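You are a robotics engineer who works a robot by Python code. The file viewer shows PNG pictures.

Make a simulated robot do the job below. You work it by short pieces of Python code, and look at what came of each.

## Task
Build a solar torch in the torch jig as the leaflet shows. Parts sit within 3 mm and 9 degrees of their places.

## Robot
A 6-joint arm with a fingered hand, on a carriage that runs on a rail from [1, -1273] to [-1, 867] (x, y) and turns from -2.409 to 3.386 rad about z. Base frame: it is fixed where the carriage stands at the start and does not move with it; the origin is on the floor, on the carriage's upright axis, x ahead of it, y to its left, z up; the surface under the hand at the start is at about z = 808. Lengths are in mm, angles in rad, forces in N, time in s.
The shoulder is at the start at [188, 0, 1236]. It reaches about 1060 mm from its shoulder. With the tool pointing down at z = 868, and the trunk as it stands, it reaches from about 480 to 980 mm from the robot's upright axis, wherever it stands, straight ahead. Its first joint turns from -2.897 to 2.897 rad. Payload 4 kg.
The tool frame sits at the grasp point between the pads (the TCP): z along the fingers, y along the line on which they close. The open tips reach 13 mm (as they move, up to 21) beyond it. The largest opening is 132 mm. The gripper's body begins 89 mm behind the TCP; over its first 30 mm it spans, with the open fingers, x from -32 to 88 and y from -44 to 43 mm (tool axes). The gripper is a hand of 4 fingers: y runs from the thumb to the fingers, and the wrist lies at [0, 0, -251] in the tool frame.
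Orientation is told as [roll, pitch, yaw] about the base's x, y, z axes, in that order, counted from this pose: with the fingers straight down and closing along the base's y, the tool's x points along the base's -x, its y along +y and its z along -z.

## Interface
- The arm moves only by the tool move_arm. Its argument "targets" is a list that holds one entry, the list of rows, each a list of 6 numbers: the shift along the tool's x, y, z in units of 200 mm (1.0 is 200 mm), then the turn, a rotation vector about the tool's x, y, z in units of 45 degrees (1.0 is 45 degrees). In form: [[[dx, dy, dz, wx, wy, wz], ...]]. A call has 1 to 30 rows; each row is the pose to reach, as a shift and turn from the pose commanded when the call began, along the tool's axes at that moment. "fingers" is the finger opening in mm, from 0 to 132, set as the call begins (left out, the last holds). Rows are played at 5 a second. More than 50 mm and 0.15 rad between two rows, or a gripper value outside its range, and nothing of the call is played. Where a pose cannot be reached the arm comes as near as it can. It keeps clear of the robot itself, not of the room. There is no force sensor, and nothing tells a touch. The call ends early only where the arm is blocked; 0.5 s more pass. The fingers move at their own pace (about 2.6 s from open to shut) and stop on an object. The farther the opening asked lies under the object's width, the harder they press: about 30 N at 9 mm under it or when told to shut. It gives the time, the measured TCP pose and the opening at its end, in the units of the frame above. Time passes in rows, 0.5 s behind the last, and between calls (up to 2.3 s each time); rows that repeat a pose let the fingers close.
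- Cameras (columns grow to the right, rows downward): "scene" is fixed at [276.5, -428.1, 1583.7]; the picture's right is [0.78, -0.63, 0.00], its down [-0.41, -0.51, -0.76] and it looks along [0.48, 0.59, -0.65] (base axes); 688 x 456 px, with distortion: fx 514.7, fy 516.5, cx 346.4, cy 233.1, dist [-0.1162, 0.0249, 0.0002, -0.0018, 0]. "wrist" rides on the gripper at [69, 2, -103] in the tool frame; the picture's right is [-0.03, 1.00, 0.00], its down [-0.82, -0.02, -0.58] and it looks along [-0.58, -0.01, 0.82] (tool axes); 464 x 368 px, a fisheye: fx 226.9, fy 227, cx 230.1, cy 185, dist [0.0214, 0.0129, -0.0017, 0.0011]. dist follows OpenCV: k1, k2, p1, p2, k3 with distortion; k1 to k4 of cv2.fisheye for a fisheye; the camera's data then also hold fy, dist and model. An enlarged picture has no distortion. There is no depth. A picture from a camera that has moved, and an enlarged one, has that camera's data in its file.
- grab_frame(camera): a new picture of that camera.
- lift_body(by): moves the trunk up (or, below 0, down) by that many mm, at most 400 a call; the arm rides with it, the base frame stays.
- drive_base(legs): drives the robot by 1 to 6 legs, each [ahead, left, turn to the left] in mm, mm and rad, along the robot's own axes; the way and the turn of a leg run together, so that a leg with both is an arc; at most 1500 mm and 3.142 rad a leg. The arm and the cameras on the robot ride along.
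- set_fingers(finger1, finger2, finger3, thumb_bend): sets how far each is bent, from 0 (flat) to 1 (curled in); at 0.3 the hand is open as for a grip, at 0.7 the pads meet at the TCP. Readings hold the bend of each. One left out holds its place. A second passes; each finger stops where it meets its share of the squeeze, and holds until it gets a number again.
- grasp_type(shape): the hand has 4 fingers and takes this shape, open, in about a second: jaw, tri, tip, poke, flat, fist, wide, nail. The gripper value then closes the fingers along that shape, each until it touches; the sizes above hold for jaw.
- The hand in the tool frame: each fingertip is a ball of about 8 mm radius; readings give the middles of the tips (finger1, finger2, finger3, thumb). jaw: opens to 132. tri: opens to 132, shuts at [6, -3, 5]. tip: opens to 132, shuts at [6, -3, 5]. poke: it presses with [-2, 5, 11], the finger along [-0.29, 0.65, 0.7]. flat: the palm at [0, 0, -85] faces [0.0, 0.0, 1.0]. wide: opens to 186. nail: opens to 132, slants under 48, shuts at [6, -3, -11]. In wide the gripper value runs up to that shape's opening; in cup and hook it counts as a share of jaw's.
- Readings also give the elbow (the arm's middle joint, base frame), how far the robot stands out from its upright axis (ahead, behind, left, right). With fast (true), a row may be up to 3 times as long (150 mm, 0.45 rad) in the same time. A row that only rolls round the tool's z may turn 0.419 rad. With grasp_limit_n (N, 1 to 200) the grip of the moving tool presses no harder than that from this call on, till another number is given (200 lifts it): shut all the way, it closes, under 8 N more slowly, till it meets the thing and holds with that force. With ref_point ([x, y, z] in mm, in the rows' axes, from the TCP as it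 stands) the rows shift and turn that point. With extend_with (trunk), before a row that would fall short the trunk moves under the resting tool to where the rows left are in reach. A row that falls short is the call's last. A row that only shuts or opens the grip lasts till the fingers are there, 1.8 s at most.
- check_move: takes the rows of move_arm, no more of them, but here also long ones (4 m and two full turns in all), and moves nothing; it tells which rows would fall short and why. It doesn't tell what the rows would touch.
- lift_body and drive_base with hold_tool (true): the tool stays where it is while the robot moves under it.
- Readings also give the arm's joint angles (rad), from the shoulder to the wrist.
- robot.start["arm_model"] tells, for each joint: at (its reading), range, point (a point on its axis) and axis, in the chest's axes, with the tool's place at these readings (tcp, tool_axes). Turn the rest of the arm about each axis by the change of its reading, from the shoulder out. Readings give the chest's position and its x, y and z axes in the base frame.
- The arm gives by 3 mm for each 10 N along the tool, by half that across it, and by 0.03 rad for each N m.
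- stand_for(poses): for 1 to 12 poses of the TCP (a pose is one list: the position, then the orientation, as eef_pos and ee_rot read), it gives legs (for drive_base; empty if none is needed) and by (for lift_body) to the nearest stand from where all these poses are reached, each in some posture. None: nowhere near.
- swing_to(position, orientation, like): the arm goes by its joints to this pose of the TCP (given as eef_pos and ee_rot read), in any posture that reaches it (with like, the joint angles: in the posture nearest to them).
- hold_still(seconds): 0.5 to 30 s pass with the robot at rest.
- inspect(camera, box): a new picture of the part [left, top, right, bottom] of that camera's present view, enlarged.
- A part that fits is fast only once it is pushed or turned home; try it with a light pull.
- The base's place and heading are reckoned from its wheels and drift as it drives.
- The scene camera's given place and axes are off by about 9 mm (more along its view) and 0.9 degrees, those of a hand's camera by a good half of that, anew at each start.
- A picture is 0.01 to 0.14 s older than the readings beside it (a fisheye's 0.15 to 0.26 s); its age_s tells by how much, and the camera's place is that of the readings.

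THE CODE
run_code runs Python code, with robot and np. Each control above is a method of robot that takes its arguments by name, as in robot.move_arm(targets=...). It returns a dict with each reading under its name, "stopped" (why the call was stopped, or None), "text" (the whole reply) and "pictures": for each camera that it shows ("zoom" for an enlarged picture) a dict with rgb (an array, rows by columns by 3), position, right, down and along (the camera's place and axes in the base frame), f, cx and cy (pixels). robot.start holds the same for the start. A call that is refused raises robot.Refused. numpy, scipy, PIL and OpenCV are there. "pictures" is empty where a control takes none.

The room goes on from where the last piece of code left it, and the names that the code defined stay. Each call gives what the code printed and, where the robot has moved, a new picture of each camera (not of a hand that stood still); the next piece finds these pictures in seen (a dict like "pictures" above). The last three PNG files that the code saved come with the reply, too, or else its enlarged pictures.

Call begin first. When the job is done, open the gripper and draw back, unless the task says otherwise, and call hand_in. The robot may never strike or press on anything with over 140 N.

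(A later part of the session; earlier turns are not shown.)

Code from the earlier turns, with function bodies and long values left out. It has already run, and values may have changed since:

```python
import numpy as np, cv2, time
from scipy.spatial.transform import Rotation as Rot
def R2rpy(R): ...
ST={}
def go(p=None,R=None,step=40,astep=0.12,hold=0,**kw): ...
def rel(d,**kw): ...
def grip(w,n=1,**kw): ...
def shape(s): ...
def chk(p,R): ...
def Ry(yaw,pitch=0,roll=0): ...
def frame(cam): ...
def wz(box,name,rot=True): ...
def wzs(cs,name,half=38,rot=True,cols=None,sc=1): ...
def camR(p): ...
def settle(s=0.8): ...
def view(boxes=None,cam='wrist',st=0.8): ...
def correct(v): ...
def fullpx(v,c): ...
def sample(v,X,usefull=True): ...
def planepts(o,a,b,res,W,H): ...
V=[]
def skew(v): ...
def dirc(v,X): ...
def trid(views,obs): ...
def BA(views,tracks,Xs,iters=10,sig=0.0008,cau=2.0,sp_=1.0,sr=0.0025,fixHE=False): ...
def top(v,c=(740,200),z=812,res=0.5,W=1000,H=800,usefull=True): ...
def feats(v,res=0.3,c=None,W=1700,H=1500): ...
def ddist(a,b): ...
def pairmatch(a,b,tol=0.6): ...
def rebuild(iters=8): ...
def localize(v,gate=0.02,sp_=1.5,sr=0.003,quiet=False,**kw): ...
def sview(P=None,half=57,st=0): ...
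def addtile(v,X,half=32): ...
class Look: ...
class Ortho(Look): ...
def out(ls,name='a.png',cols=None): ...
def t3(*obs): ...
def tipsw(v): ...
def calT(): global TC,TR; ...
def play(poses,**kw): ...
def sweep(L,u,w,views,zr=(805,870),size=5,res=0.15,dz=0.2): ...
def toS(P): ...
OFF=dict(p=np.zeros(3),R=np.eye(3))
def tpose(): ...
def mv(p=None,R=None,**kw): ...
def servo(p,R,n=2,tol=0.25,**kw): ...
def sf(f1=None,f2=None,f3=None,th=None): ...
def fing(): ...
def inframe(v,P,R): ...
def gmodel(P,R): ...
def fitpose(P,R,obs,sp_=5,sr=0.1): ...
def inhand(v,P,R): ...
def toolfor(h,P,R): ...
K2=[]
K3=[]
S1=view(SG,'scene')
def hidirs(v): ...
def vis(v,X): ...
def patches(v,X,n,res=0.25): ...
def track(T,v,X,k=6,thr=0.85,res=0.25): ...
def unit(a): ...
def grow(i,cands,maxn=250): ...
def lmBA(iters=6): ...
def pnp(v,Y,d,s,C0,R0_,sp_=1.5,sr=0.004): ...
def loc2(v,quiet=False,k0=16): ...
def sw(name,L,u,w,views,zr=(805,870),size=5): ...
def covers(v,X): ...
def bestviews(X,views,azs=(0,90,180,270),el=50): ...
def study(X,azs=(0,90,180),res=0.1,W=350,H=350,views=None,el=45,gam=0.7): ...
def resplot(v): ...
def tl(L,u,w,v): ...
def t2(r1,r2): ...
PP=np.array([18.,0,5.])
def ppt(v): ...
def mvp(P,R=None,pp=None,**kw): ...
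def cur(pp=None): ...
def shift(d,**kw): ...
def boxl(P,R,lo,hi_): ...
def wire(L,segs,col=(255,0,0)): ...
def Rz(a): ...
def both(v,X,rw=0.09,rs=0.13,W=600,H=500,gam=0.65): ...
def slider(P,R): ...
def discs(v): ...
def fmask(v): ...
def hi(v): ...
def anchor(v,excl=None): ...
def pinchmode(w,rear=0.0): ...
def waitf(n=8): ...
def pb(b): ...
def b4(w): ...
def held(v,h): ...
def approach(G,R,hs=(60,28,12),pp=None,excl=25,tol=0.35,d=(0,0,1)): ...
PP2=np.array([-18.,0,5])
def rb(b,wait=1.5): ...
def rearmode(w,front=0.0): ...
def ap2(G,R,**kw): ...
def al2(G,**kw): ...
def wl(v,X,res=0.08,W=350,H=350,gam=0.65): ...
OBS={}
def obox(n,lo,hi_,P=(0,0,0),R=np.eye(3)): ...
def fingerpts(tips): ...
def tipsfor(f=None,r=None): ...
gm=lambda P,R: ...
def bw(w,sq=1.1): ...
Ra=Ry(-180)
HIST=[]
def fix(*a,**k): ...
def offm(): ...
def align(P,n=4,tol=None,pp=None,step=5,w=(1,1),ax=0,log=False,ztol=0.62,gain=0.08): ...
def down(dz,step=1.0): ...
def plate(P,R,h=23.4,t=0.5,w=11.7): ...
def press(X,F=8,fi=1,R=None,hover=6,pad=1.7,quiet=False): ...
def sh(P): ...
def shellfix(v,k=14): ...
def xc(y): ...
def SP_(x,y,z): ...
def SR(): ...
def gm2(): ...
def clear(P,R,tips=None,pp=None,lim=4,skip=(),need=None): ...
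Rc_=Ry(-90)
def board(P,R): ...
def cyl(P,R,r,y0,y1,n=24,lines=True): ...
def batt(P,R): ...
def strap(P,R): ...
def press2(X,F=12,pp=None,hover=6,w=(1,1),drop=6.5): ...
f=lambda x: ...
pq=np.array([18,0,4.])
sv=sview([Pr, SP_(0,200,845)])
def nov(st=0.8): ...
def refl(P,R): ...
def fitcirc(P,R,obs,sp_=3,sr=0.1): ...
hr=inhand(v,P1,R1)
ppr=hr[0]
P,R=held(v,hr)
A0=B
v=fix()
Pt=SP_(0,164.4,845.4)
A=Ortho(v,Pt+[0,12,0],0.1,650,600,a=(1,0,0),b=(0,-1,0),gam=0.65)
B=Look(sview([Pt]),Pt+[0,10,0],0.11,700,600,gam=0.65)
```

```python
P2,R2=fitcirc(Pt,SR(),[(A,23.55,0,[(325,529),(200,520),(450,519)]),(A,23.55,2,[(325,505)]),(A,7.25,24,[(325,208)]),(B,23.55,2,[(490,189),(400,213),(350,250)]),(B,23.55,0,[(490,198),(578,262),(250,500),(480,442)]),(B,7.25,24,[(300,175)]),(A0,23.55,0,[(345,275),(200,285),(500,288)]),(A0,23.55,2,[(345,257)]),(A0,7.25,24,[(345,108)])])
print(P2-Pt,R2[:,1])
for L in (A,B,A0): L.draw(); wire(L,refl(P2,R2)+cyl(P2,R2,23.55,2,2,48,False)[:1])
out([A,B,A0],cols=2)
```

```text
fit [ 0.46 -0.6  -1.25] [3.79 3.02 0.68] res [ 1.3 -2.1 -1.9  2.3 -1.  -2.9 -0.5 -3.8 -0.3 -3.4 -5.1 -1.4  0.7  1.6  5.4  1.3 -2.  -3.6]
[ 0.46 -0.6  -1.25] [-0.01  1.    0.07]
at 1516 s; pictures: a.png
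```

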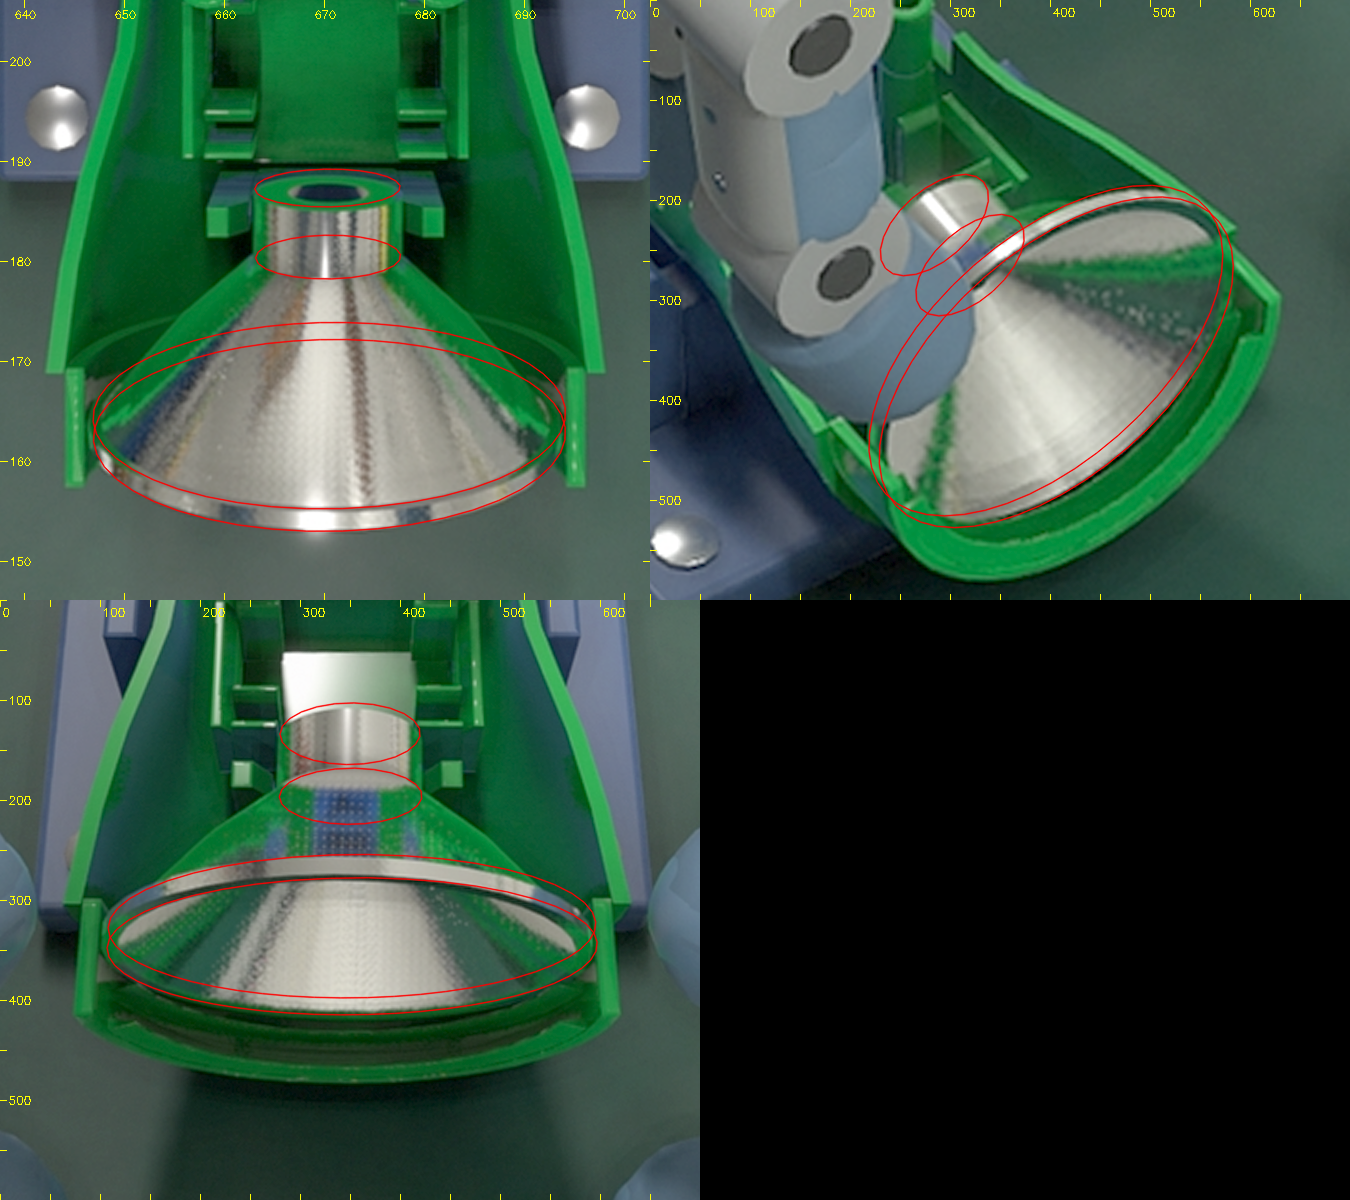

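```python
X=np.array([669,166,828.]); ls=study(X,(270,90,180),res=0.13,W=480,H=420,views=K2+K3+V+[S1],el=45,gam=0.55)
ls.append(Look(sv,X,0.13,480,420,gam=0.55))
for L in ls:
    for r,y,c in ((24.5,164.4,(255,0,0)),): L.line(cyl([668.75,y,845.4],np.eye(3),r,0,0,48,False)[0][24:],c)
out(ls,cols=3)
```

```text
cams [(-24, 3, 159), (-10, -112, 173), (-1, 143, 158), (-89, -32, 168)]
at 1516 s; pictures: a.png
```

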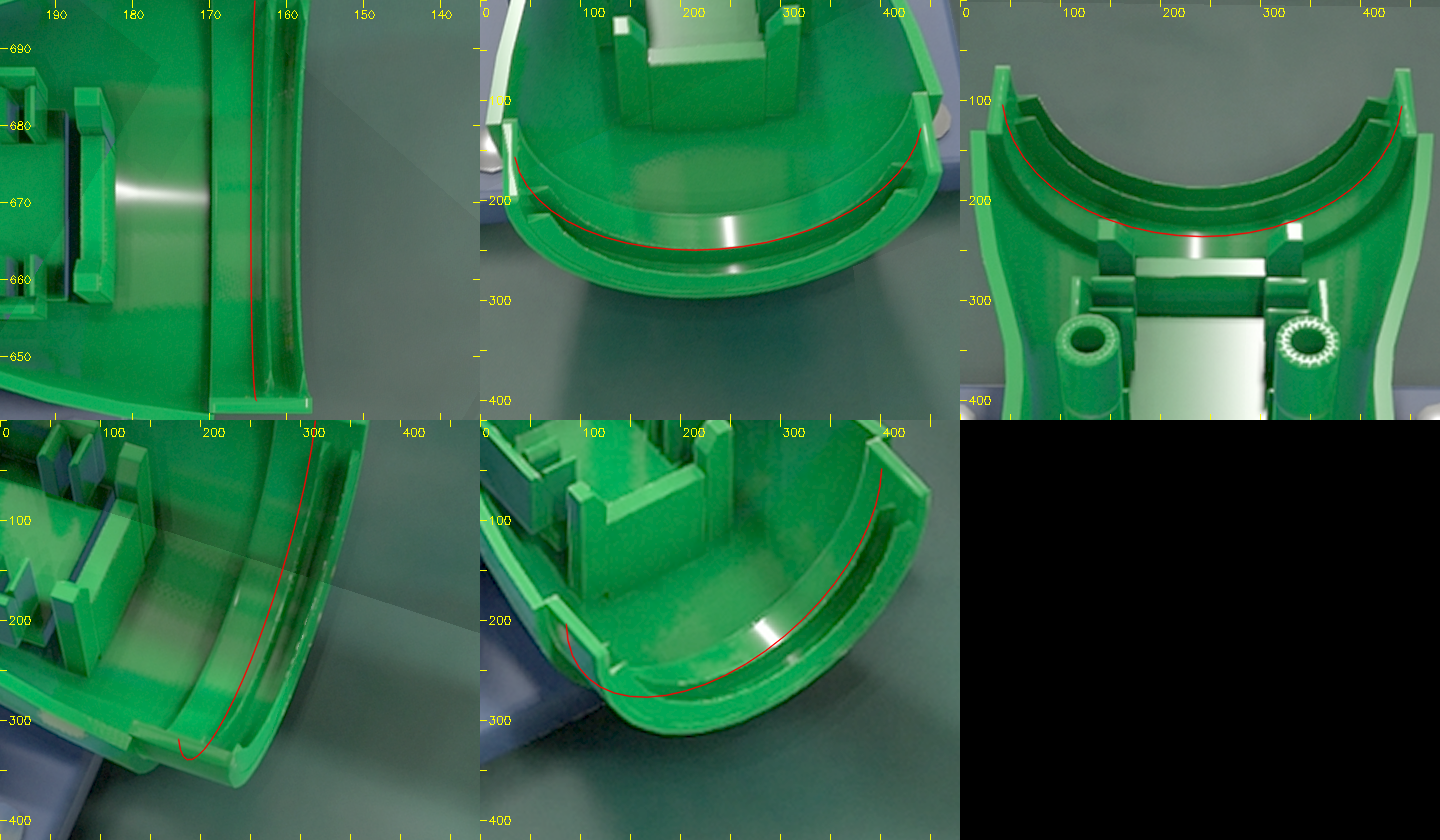

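```python
X=np.array([803.4,18,822.]); ls=study(X,(270,90,180,0),res=0.09,W=450,H=420,views=K2+K3+V+[S1],el=45,gam=0.7)
ls.append(Look(sview([X]),X,0.09,450,420,gam=0.7)); LDv=ls
out(ls,cols=3)
```

```text
cams [(35, -14, 175), (-14, -9, 239), (-6, 156, 175), (-144, 36, 179), (45, 34, 175)]
at 1516 s; pictures: a.png
```

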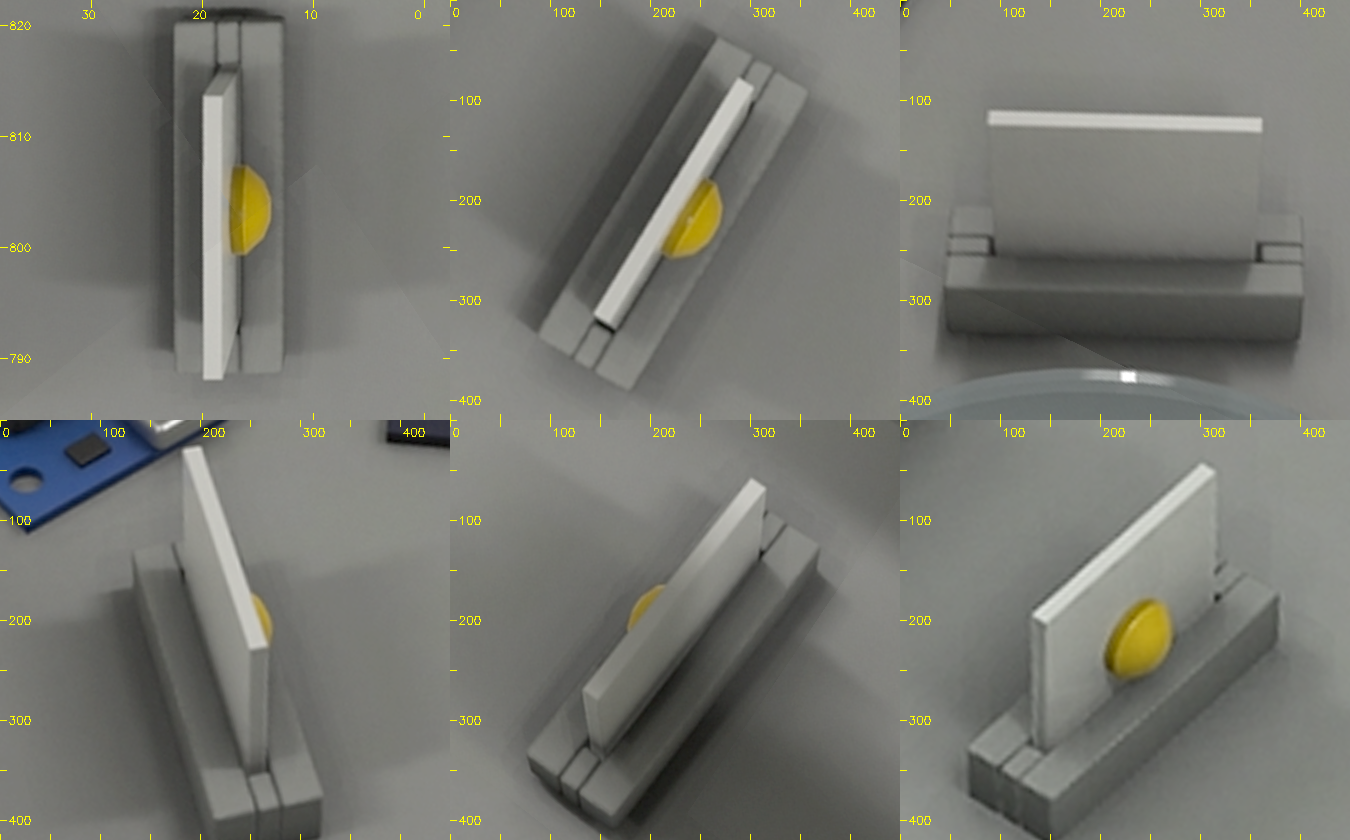

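```python
libU='''
def bridge(XA,XB):
    """pose for pressing with the two rear tips on XA (head side) and XB (tail side)"""
    XA=np.array(XA,float); XB=np.array(XB,float); d=XB-XA; L=np.linalg.norm(d); y=-d/L; z=np.array([0,0,-1.]); z=unit(z-y*(z@y)); return (XA+XB)/2,np.stack([np.cross(y,z),y,z],1),L-16
def tipsmean(n=5):
    T=[]
    for i in range(n): sf(); T.append(ST['r']['fingertips'])
    return np.mean(T,0)
'''
exec(libU); open('lib.py','a').write(libU)
obox('reflector',(646,162,821),(694,166,868)); obox('reflcone',(655,166,830),(685,174,860)); obox('reflneck',(662.5,174,838),(677.5,188,852.7))
XA=SP_(0,185.8,852.7); XB=SP_(0,277.5,857.2); M,Rb_,w=bridge(XA,XB); print(M,np.degrees(R2rpy(Rb_)),w)
print([k for k in OBS if not k.startswith('sh_')])
mvp(M+[0,0,70],Rc_,pp=PP2,step=20); mvp(M+[0,0,70],Rb_,pp=PP2); rearmode(w)
clear(M+[0,0,6.5],Rb_,pp=PP2)
v=fix(); shellfix(v); addtile(v,XB,40); addtile(v,XA,40)
out([Look(v,XA,0.1,500,450).dots([XA]),Look(v,XB,0.1,500,450).dots([XB])])
```

```text
[670.21 231.4  854.95] [ -2.81   0.   179.91] 75.81188852790035
['table', 'tray', 'trayR', 'trayL', 'jigplate', 'jigstop', 'cheek+0', 'cheek-0', 'cheek+1', 'cheek-1', 'cheek+2', 'cheek-2', 'hold_br', 'hold_sp', 'longblk', 'longblk2', 'block', 'rails', 'hold_x', 'heatsink', 'hold_hs', 'panel', 'yellow', 'yellowH', 'ring', 'scrhold', 'inserts', 'screw0', 'screw1', 'screw2', 'screw3', 'leaflet', 'rods', 'cup', 'redtray', 'led', 'hold_led', 'hold_lens', 'lens0', 'lens1', 'lens2', 'lens3', 'lens4', 'reflector', 'reflcone', 'reflneck']
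tips [[17.3, 100.5, -10.3], [-18.0, 46.1, 5.4], [-18.2, -46.8, 4.9], [17.6, -100.4, -9.4]] bend [0.02, 0.47, 0.47, 0.18] open 185.8
clear: ['sh_batt-f3tip 1.8', 'sh_strap-f3tip -1.4', 'reflcone-f2tip 1.9', 'reflneck-f2tip -1.9']
loc 285/525 med 0.00037 sd 0.04 tool [688.02 231.19 929.52] [ -2.83  -0.01 179.71] -cmd [-0.93  1.3  -1.79]
shell n 18 shift [ 1.06 -0.08] yaw 0.30 med 0.09
at 1539 s; pictures: scene, wrist, a.png
```

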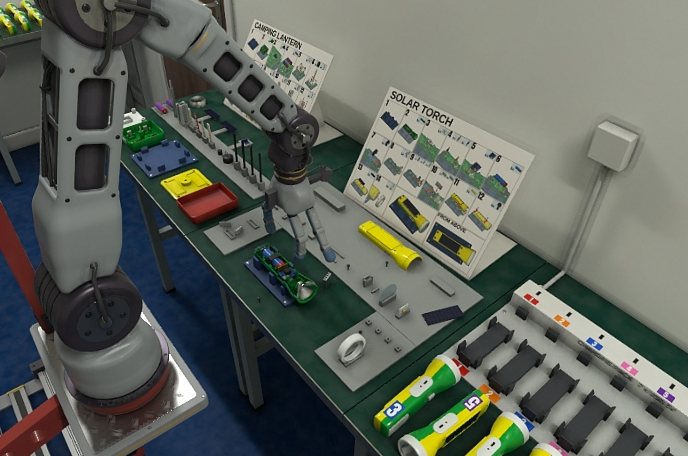

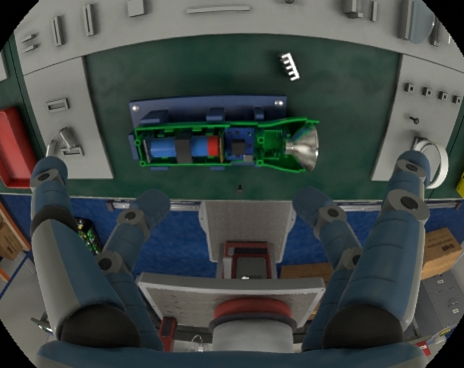

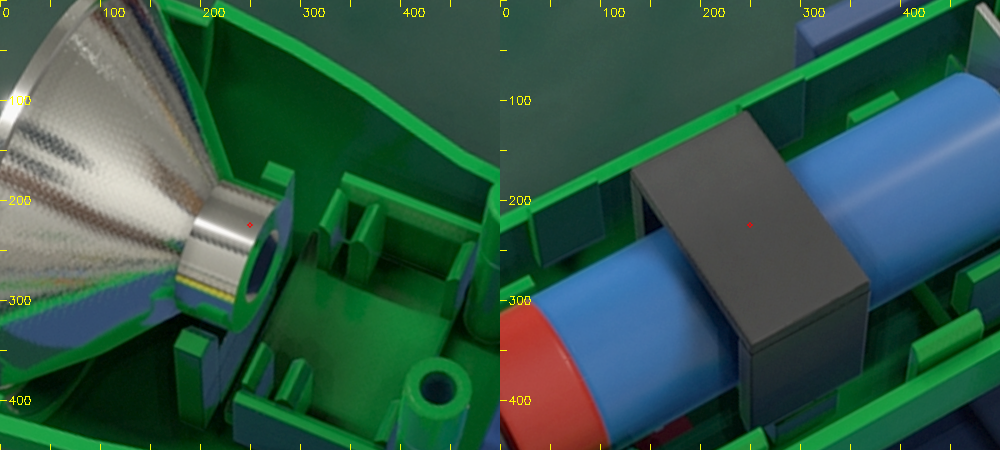

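```python
XA=SP_(0,185.4,852.7); XB=SP_(0,278,857.2); M=(XA+XB)/2
v1=align(M+[0,0,14],pp=PP2,n=3,step=10); A1=wl(v1,SP_(0,176,850),0.1,650,500)
c=ST['cp'].copy(); o=dict(OFF); n=len(HIST)
down(cur(PP2)[2]-M[2]-6.5+4.2,step=1.5); v=fix(quiet=True); print('top',cur(PP2)[2]-6.5-M[2],'give',v['tp'][2]-v['cp'][2]-o['p'][2],np.degrees(R2rpy(v['tR']))); fing()
A2=wl(v,SP_(0,176,850),0.1,650,500); B2=Look(sview([XA]),SP_(0,176,850),0.13,650,500)
go(c,step=2); OFF.update(o); del HIST[n:]
v=fix(quiet=True); shellfix(v); A3=wl(v,SP_(0,176,850),0.1,650,500)
for L in (A1,A2,A3,B2): wire(L,refl(P2,R2))
out([A1,A2,A3,B2],cols=2)
```

```text
align n 199 err [-0.43 -0.17 -0.04] rpy [ -2.83  -0.01 179.71]
top -0.4938029241756112 give 3.6590863730589263 [ -2.79  -0.16 179.74]
tips [[17.3, 100.5, -10.3], [-18.4, 44.7, 5.4], [-18.2, -46.8, 4.9], [17.4, -99.5, -11.0]] bend [0.02, 0.47, 0.47, 0.18] open 185.8
shell: too few 2
at 1546 s; pictures: scene, wrist, a.png
```

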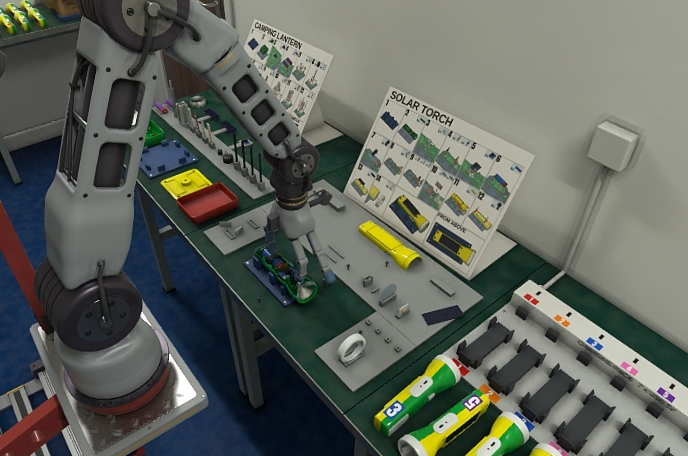

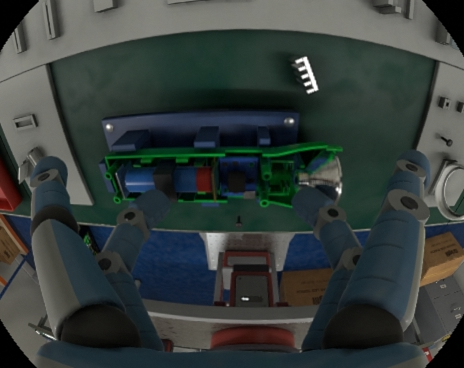

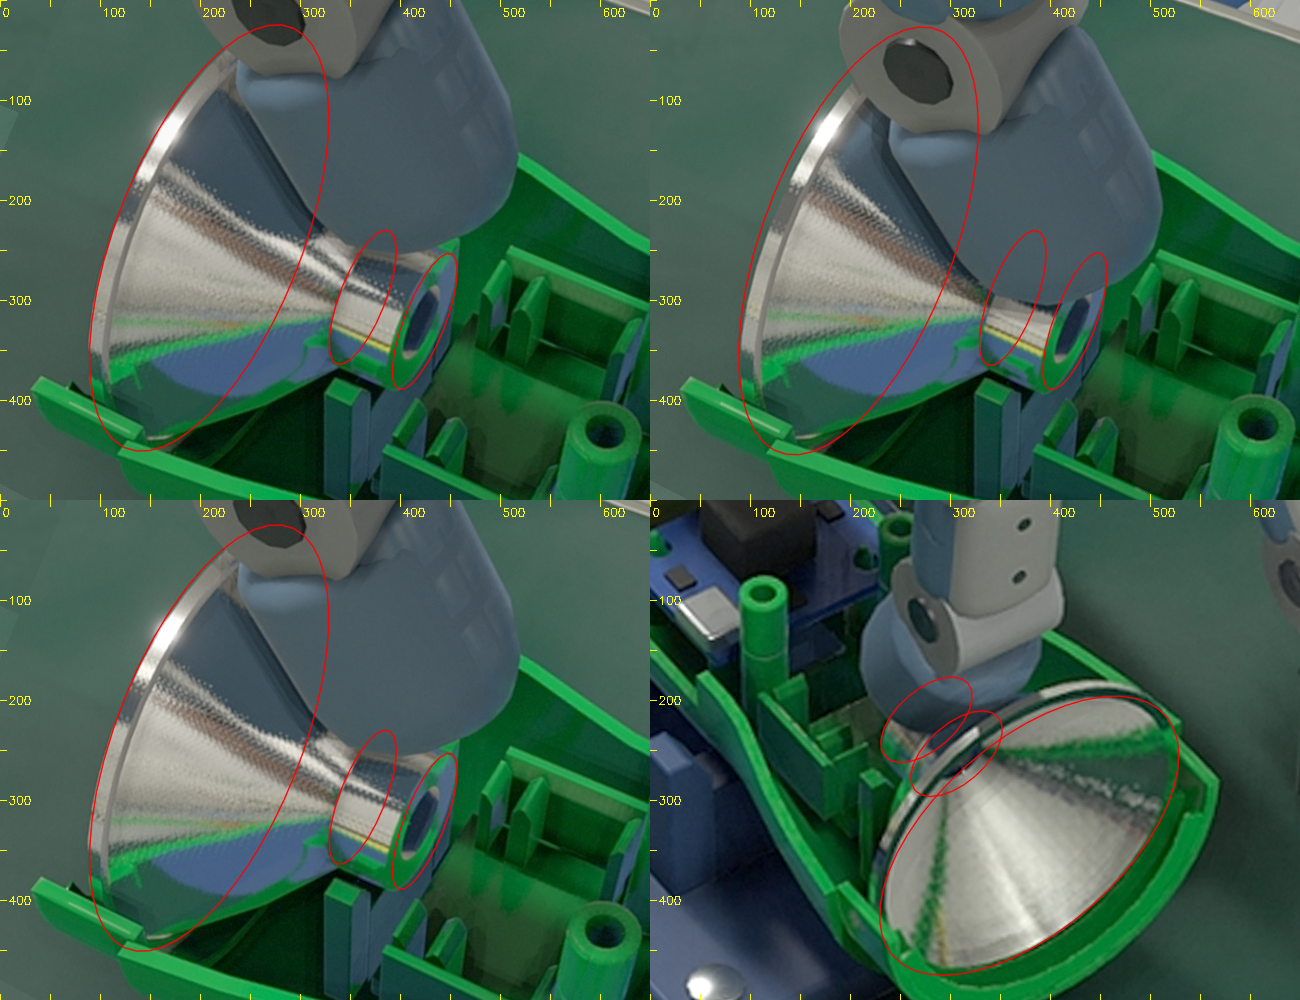

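```python
shift([0,0,45],step=15); mvp([715,190,905],Ra,pp=PP2,step=20); v=fix(); shellfix(v)
X=np.array([739.6,183.2,822]); addtile(v,X,32); s_=sview([X])
Ph=np.array([739.62,183.2,827.6]); Rh=Rz(24.6)
def hsink(P,R): return boxl(P,R,(-11.75,-4,-24),(11.75,4,0))
ls=[Ortho(v,Ph,0.08,450,450,gam=0.75),Look(s_,X,0.09,450,450)]+study(X,(90,0,270),res=0.09,W=450,H=450,views=K2+K3+V,el=45)
for L in ls: wire(L,hsink(Ph,Rh))
out(ls,cols=3)
```

```text
loc 220/568 med 0.00052 sd 0.03 tool [732.88 190.46 909.2 ] [   0.01    0.22 -179.94] -cmd [-1.28  1.61 -2.42]
shell: too few 5
cams [(-22, 17, 166), (-20, 105, 164), (119, -3, 174), (-30, -122, 185)]
at 1549 s; pictures: scene, wrist, a.png
```

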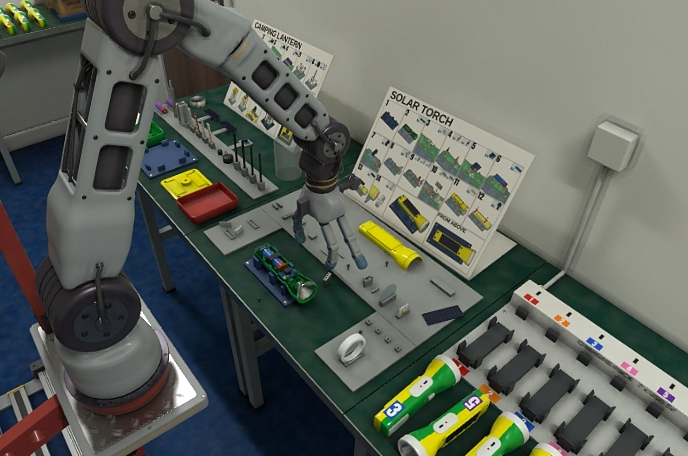

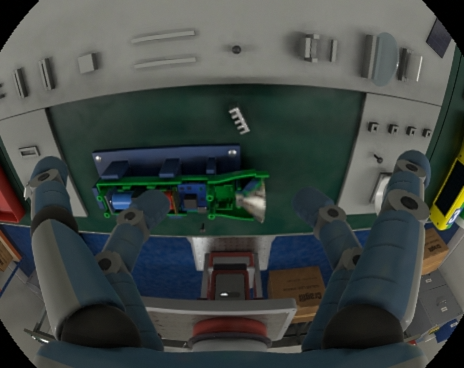

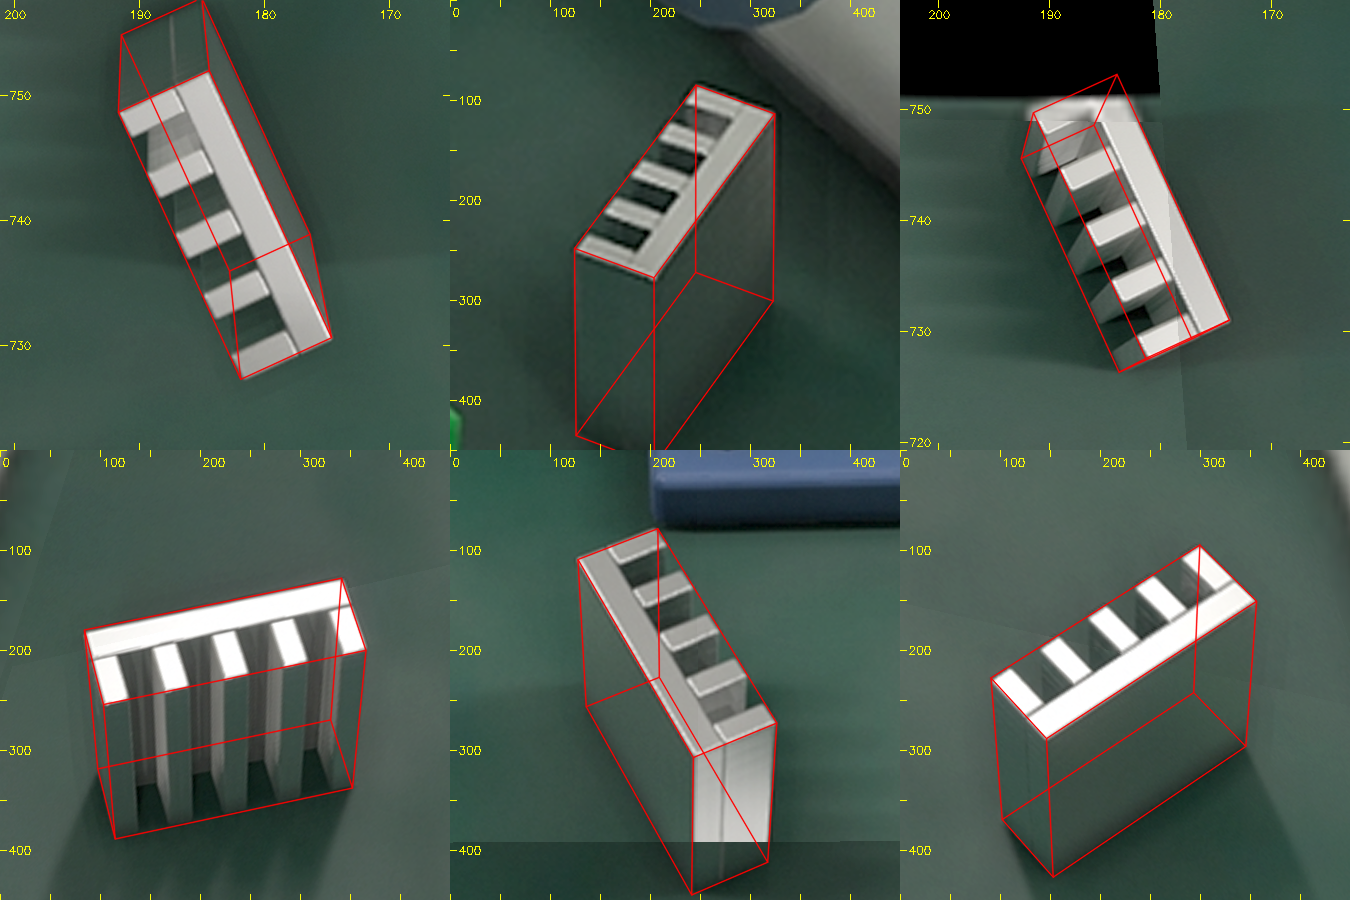

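```python
Gh=Ph-[0,0,4]; Th=SP_(0,200.3,857.0)
for nm,pp,tf in (('front',PP,lambda w:tipsfor(w,None)),('rear',PP2,lambda w:tipsfor(None,w))):
    for pit in (0,-15,15):
        for w in (30,):
            print(nm,pit,w); clear(Gh,Ry(-90+24.6,pit),tf(w),pp,lim=3,skip=('heatsink',)); clear(Th-[0,0,4],Ry(-90,pit),tf(22),pp,lim=3)
print('thick'); clear(Gh,Ry(-180+24.6),tipsfor(None,16),PP2,skip=('heatsink',)); clear(Th+[0,0,2.5],Ra,tipsfor(None,7),PP2)
```

```text
front 0 30
clear: ['sh_wallH+-thmid -1.1', 'sh_neck+-thmid 0.2', 'reflector-thmid -8.8', 'reflcone-thmid 3.0']
clear: ['sh_wallF+-f1tip -0.6', 'sh_wallG+-f1tip -0.5', 'sh_postF+-f1tip 1.4', 'sh_wallF--thtip -0.6', 'sh_wallG--thtip -0.1', 'sh_postF--thtip -0.2', 'sh_pocket--thtip 1.9']
front -15 30
clear: ['sh_wallH+-thmid -4.0', 'sh_neck+-thmid -1.7', 'reflector-thmid -2.6', 'reflcone-thmid -1.8']
clear: ['sh_wallF+-f1tip -0.6', 'sh_wallG+-f1tip -0.5', 'sh_postF+-f1tip 1.4', 'sh_wallF--thtip -0.6', 'sh_wallG--thtip -0.1', 'sh_postF--thtip -0.2', 'sh_pocket--thtip 1.9']
front 15 30
clear: ['sh_neck+-thmid 2.3', 'reflector-thmid 0.9']
clear: ['sh_wallF+-f1tip -0.6', 'sh_wallG+-f1tip -0.5', 'sh_postF+-f1tip 1.4', 'sh_wallF--thtip -0.6', 'sh_wallG--thtip -0.1', 'sh_postF--thtip -0.2', 'sh_pocket--thtip 1.9']
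rear 0 30
clear: ['sh_wallH+-f3mid -1.1', 'sh_neck+-f3mid 0.2', 'sh_wallH--thtip -0.5', 'sh_neck--thtip 2.5', 'reflector-f3mid -8.8', 'reflcone-f3mid 3.0']
clear: ['sh_wallF+-f2tip -0.6', 'sh_wallG+-f2tip -0.5', 'sh_postF+-f2tip 1.4', 'sh_wallF--f3tip -0.6', 'sh_wallG--f3tip -0.1', 'sh_postF--f3tip -0.2', 'sh_pocket--f3tip 1.9']
rear -15 30
clear: ['sh_wallH+-f3mid -4.0', 'sh_neck+-f3mid -1.7', 'sh_wallG--thtip -0.4', 'sh_wallH--thtip -2.8', 'reflector-f3mid -2.6', 'reflcone-f3mid -1.8']
clear: ['sh_wallF+-f2tip -0.6', 'sh_wallG+-f2tip -0.5', 'sh_postF+-f2tip 1.4', 'sh_wallF--f3tip -0.6', 'sh_wallG--f3tip -0.1', 'sh_postF--f3tip -0.2', 'sh_pocket--f3tip 1.9']
rear 15 30
clear: ['sh_neck+-f3mid 2.3', 'sh_wallH--thtip 1.9', 'reflector-thtip -6.5']
clear: ['sh_wallF+-f2tip -0.6', 'sh_wallG+-f2tip -0.5', 'sh_postF+-f2tip 1.4', 'sh_wallF--f3tip -0.6', 'sh_wallG--f3tip -0.1', 'sh_postF--f3tip -0.2', 'sh_pocket--f3tip 1.9']
thick
clear: ok
clear: ['sh_postF+-f3tip -0.8', 'sh_postF--f3tip 1.6', 'sh_cube-f3tip 3.9', 'reflector-f2tip 2.0', 'reflcone-f2tip 2.1', 'reflneck-f2tip -1.2']
at 1549 s; pictures: none, as the robot has not moved
```

```python
X=np.array([xc(198),198,843.5]); ls=study(X,(90,270,0,180),res=0.07,W=480,H=450,views=K2+K3,el=60,gam=0.6)
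vv=ls[0].v; ls=[Ortho(L.v,X,0.065,480,420,a=(1,0,0),b=(0,-1,0),gam=0.6) for L in ls]+[Ortho(v1,sh(X),0.065,480,420,a=(1,0,0),b=(0,-1,0),gam=0.6)]
for k,L in enumerate(ls):
    f=(lambda p:p) if k<5 else sh
    for y0,y1,hw in ((196.3,204.3,11.75),(192.0,193.6,11.9)): L.line([f([xc(y)+x,y,843.5]) for x,y in ((-hw,y0),(hw,y0),(hw,y1),(-hw,y1))],closed=True)
out(ls,cols=3)
```

```text
cams [(2, 2, 144), (2, 80, 143), (46, -87, 144), (49, 2, 144), (-48, -6, 144)]
at 1549 s; pictures: a.png
```

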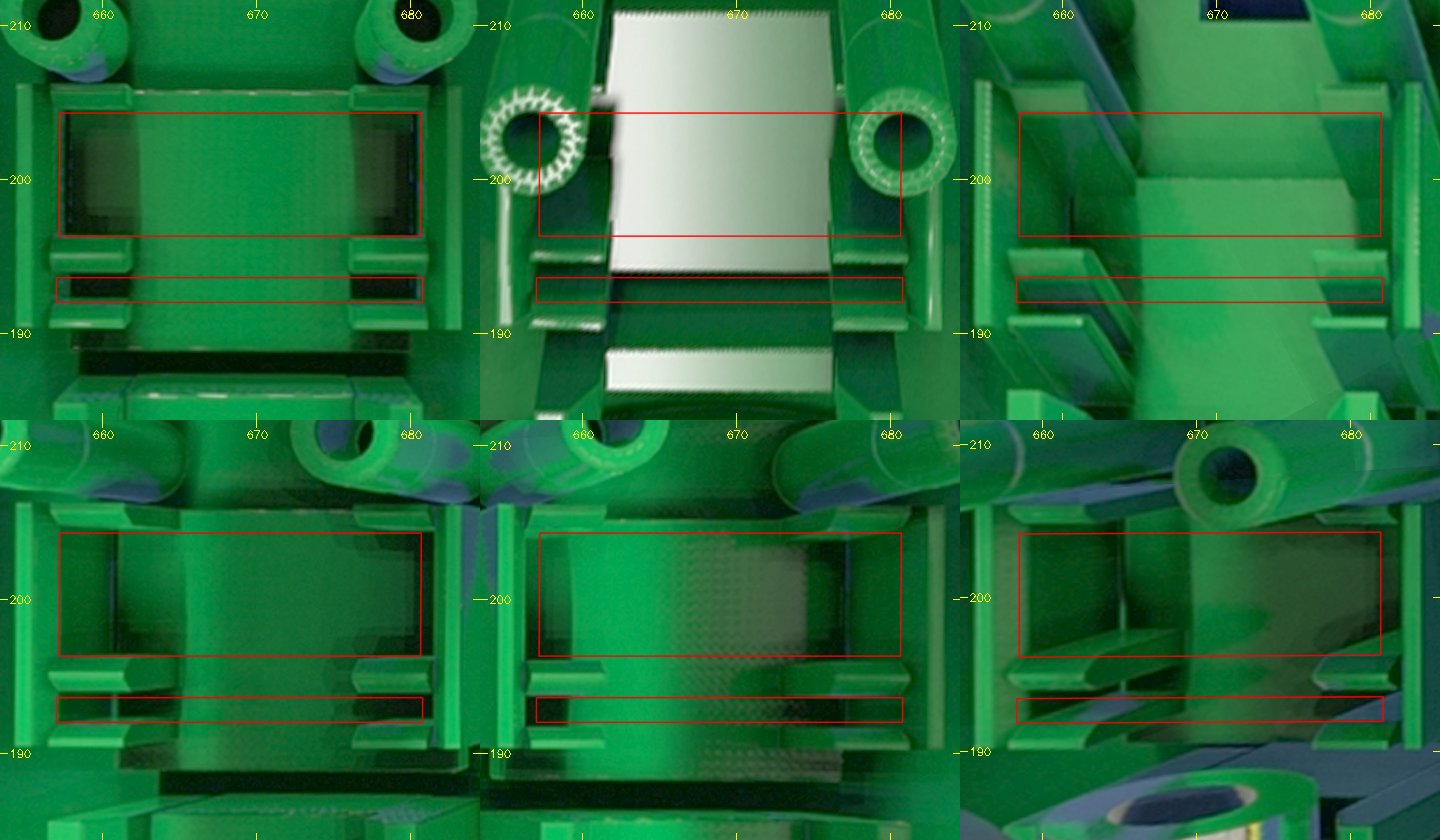

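```python
print(bw(8),bw(1.6),bw(23.5))
Gh=Ph-[0,0,3.2]; Rg=Ry(-180+24.6)
mvp(Gh+[0,0,70],Rg,pp=PP2); rb(bw(8)-0.03,2.5); waitf(); fing()
clear(Gh,Rg,pp=PP2,skip=('heatsink',),need=2)
v=ap2(Gh,Rg,hs=(50,24,12)); v=al2(Gh,w=(1,1),ax=24.6,step=3)
A,B=both(v,Gh,0.08,0.1)
for L in (A,B): wire(L,hsink(Ph,Rh))
out([A,B]); fing()
```

```text
0.6794029850746268 0.6985074626865672 0.6331343283582089
tips [[17.3, 100.5, -10.3], [-17.9, 18.0, 4.7], [-17.8, -17.8, 5.6], [18.6, -103.6, -12.8]] bend [0.02, 0.64, 0.64, 0.2] open 188.8
tips [[17.3, 100.5, -10.3], [-17.9, 18.0, 4.7], [-17.8, -17.8, 5.6], [18.6, -103.6, -12.8]] bend [0.02, 0.64, 0.64, 0.17] open 189.0
clear: ok
align n 109 err [-0.08  0.18 -0.1 ] rpy [   0.15    0.05 -155.34]
align n 102 err [-0.26  0.17  0.45] rpy [   0.15    0.06 -155.33]
align n 81 err [-0.31  0.18 -0.17] rpy [   0.14    0.08 -155.35]
tips [[17.3, 100.5, -10.3], [-17.9, 18.0, 4.7], [-17.8, -17.8, 5.6], [18.1, -104.1, -12.9]] bend [0.02, 0.64, 0.64, 0.17] open 189.0
at 1563 s; pictures: scene, wrist, a.png
```

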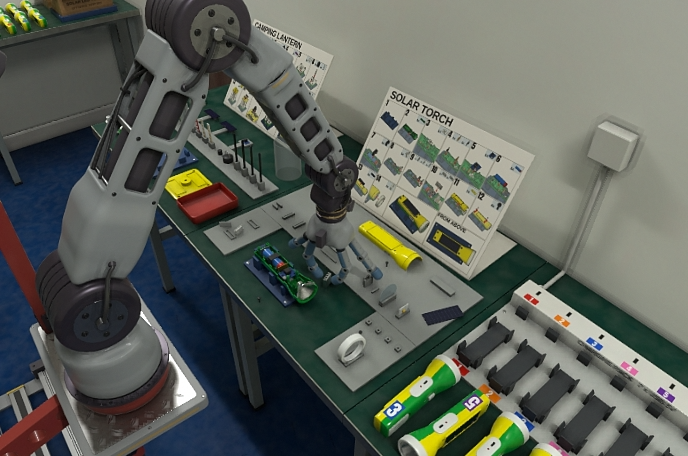

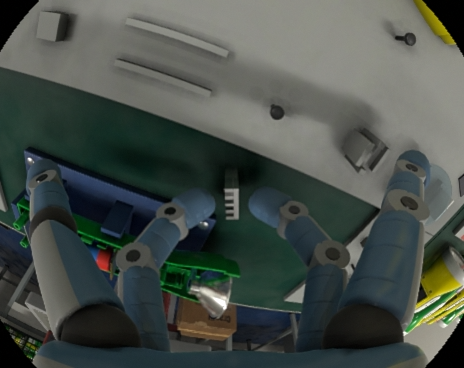

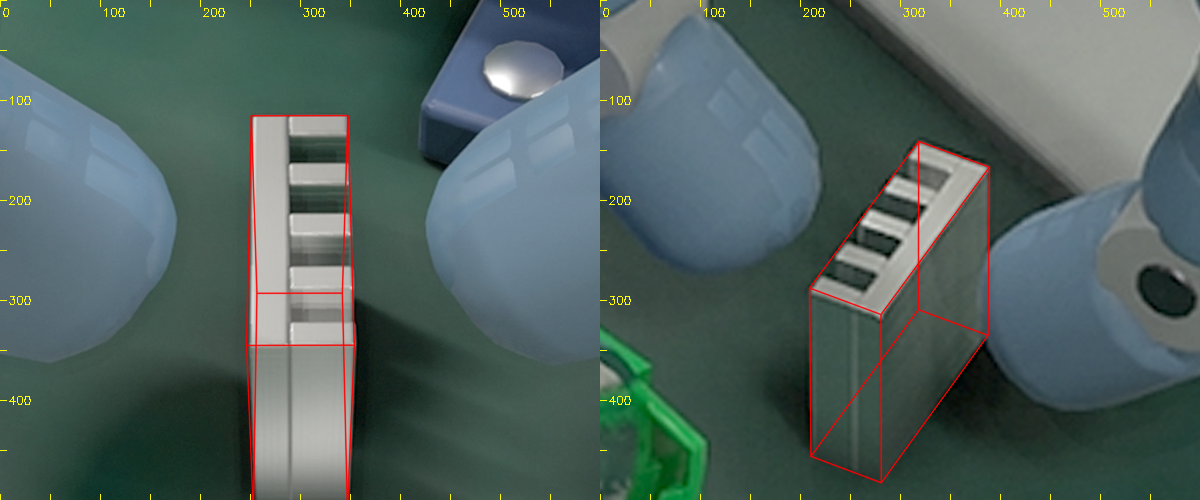

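```python
ls=[]
for b in (0.668,0.680,0.692):
    rb(b); v=nov(0); ls.append(wire(wl(v,Gh,0.08,350,450),hsink(Ph,Rh)))
v=fix(quiet=True); hh=inhand(v,Ph,Rh); shift([0,0,8],step=2); v=fix(quiet=True); P,R=held(v,hh)
ls.append(wire(wl(v,P-[0,0,3.2],0.08,350,450),hsink(P,R))); out(ls)
out([wire(Look(sview([P]),P-[0,0,10],0.1,500,500),hsink(P,R))],'b.png')
```

```text
tips [[17.3, 100.5, -10.3], [-18.2, 14.8, 5.7], [-17.6, -14.9, 5.9], [18.0, -103.3, -12.5]] bend [0.02, 0.66, 0.66, 0.18] open 189.0
tips [[17.3, 100.5, -10.3], [-18.0, 10.5, 5.1], [-18.5, -12.1, 5.5], [18.0, -104.0, -13.1]] bend [0.02, 0.68, 0.67, 0.19] open 189.0
tips [[17.3, 100.5, -10.3], [-18.1, 10.7, 5.7], [-18.2, -10.7, 5.9], [18.0, -104.0, -13.1]] bend [0.02, 0.68, 0.68, 0.19] open 189.1
at 1573 s; pictures: scene, wrist, a.png, b.png
```

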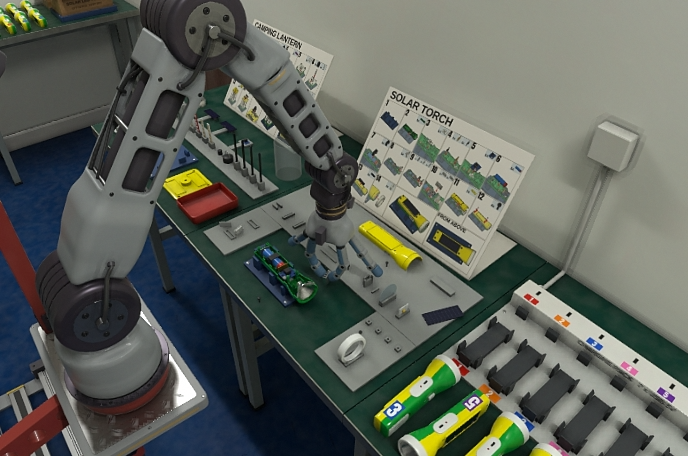

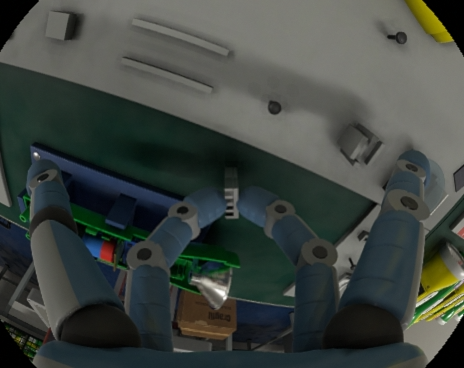

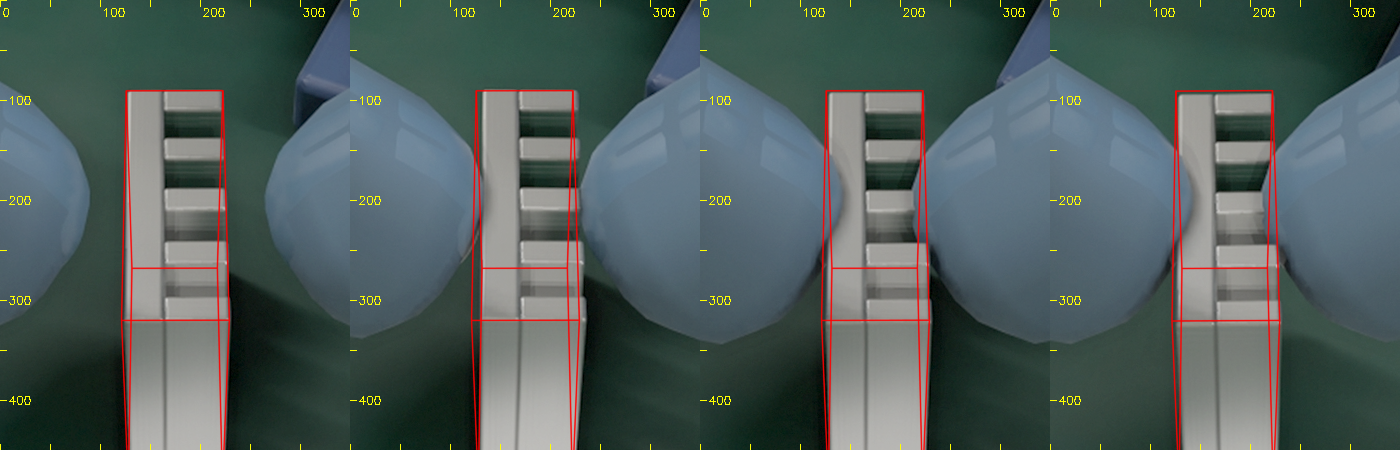

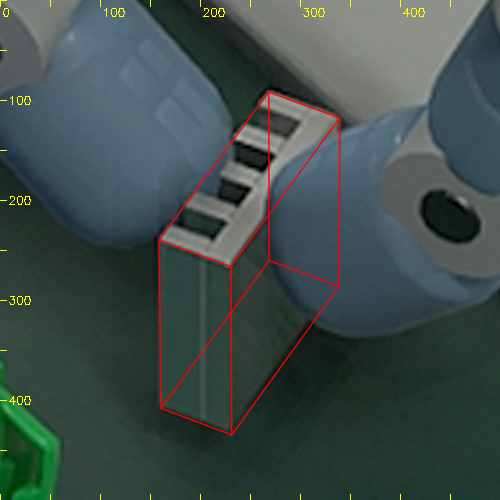

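```python
OBS.pop('heatsink'); pph=hh[0]
Th=SP_(-0.1,200.3,857.0); _,Rt_=toolfor(hh,Th,SR()); print(np.degrees(R2rpy(Rt_)))
mvp(P+[0,0,55],pp=pph,step=15); mvp(Th+[0,0,40],Rt_,pp=pph,step=15); v=fix(); shellfix(v); Th=SP_(-0.1,200.3,857.0); anchor(v,(Th,30))
v=align(Th+[0,0,16],pp=pph,n=3,w=(0.6,1),step=6); P,R=held(v,hh)
A,B=both(v,P-[0,0,16],0.08,0.1,600,600)
for L in (A,B): wire(L,hsink(P,R)); L.dots(gm2(),(0,255,255))
out([A,B]); print(np.degrees(Rot.from_matrix(R@SR().T).as_rotvec()))
```

```text
[   0.12    0.08 -179.96]
loc 151/422 med 0.00039 sd 0.05 tool [688.37 199.89 899.03] [   0.19   -0.59 -179.8 ] -cmd [-1.49  1.01 -1.65]
shell n 9 shift [ 1.27 -0.27] yaw 0.17 med 0.04
align n 150 err [-0.06  0.39 -0.2 ] rpy [   0.19   -0.56 -179.79]
[-0.07  0.64  0.29]
at 1580 s; pictures: scene, wrist, a.png
```

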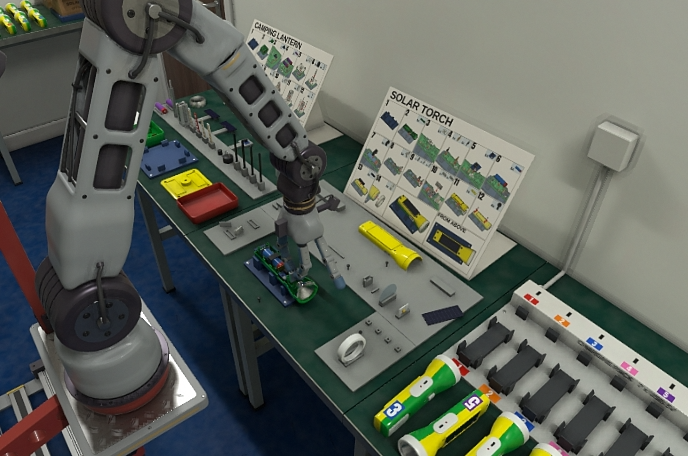

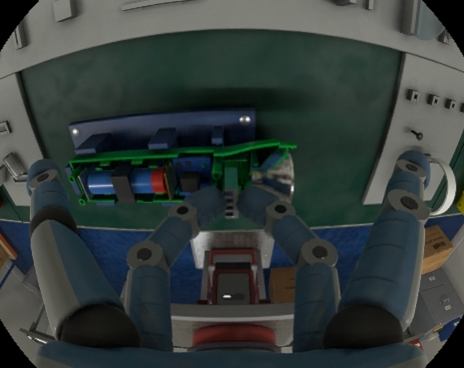

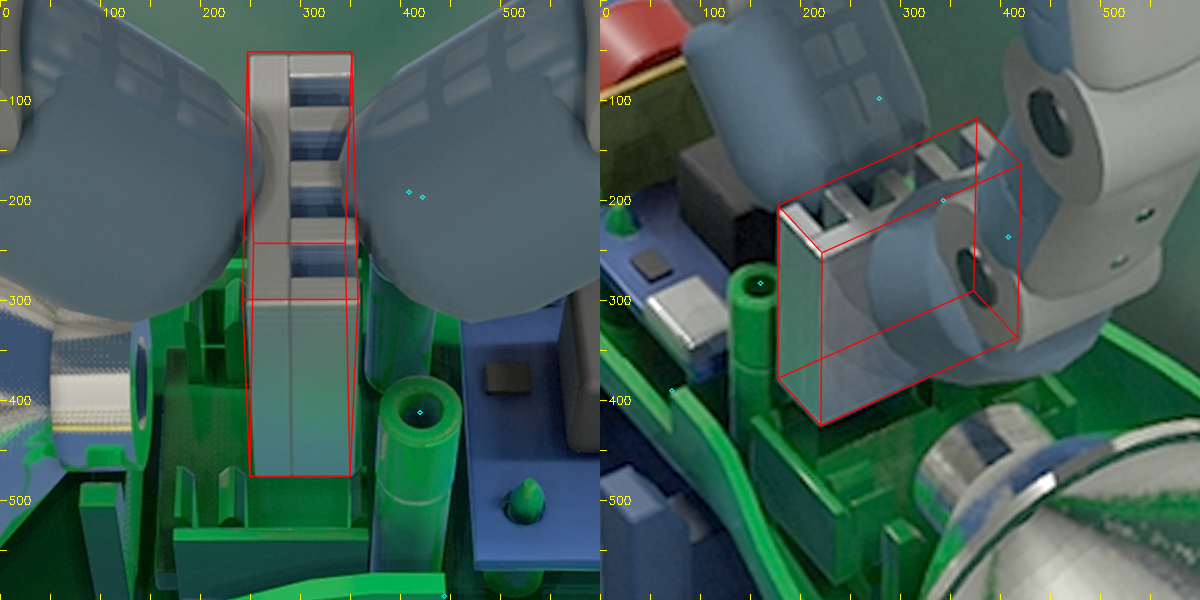

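```python
v=align(Th+[0,0,12],pp=pph,n=3,w=(0.4,1),step=2); down(5); v=fix(quiet=True); P,R=held(v,hh); print(P-Th, cur(PP2))
A,B=both(v,P-[0,0,12],0.08,0.1,600,600)
for L in (A,B): wire(L,hsink(P,R))
out([A,B])
```

```text
align n 127 err [ 0.09  0.39 -0.2 ] rpy [   0.18   -0.56 -179.79]
[0.09 0.4  7.23] [670.09 200.64 861.02]
at 1584 s; pictures: scene, wrist, a.png
```

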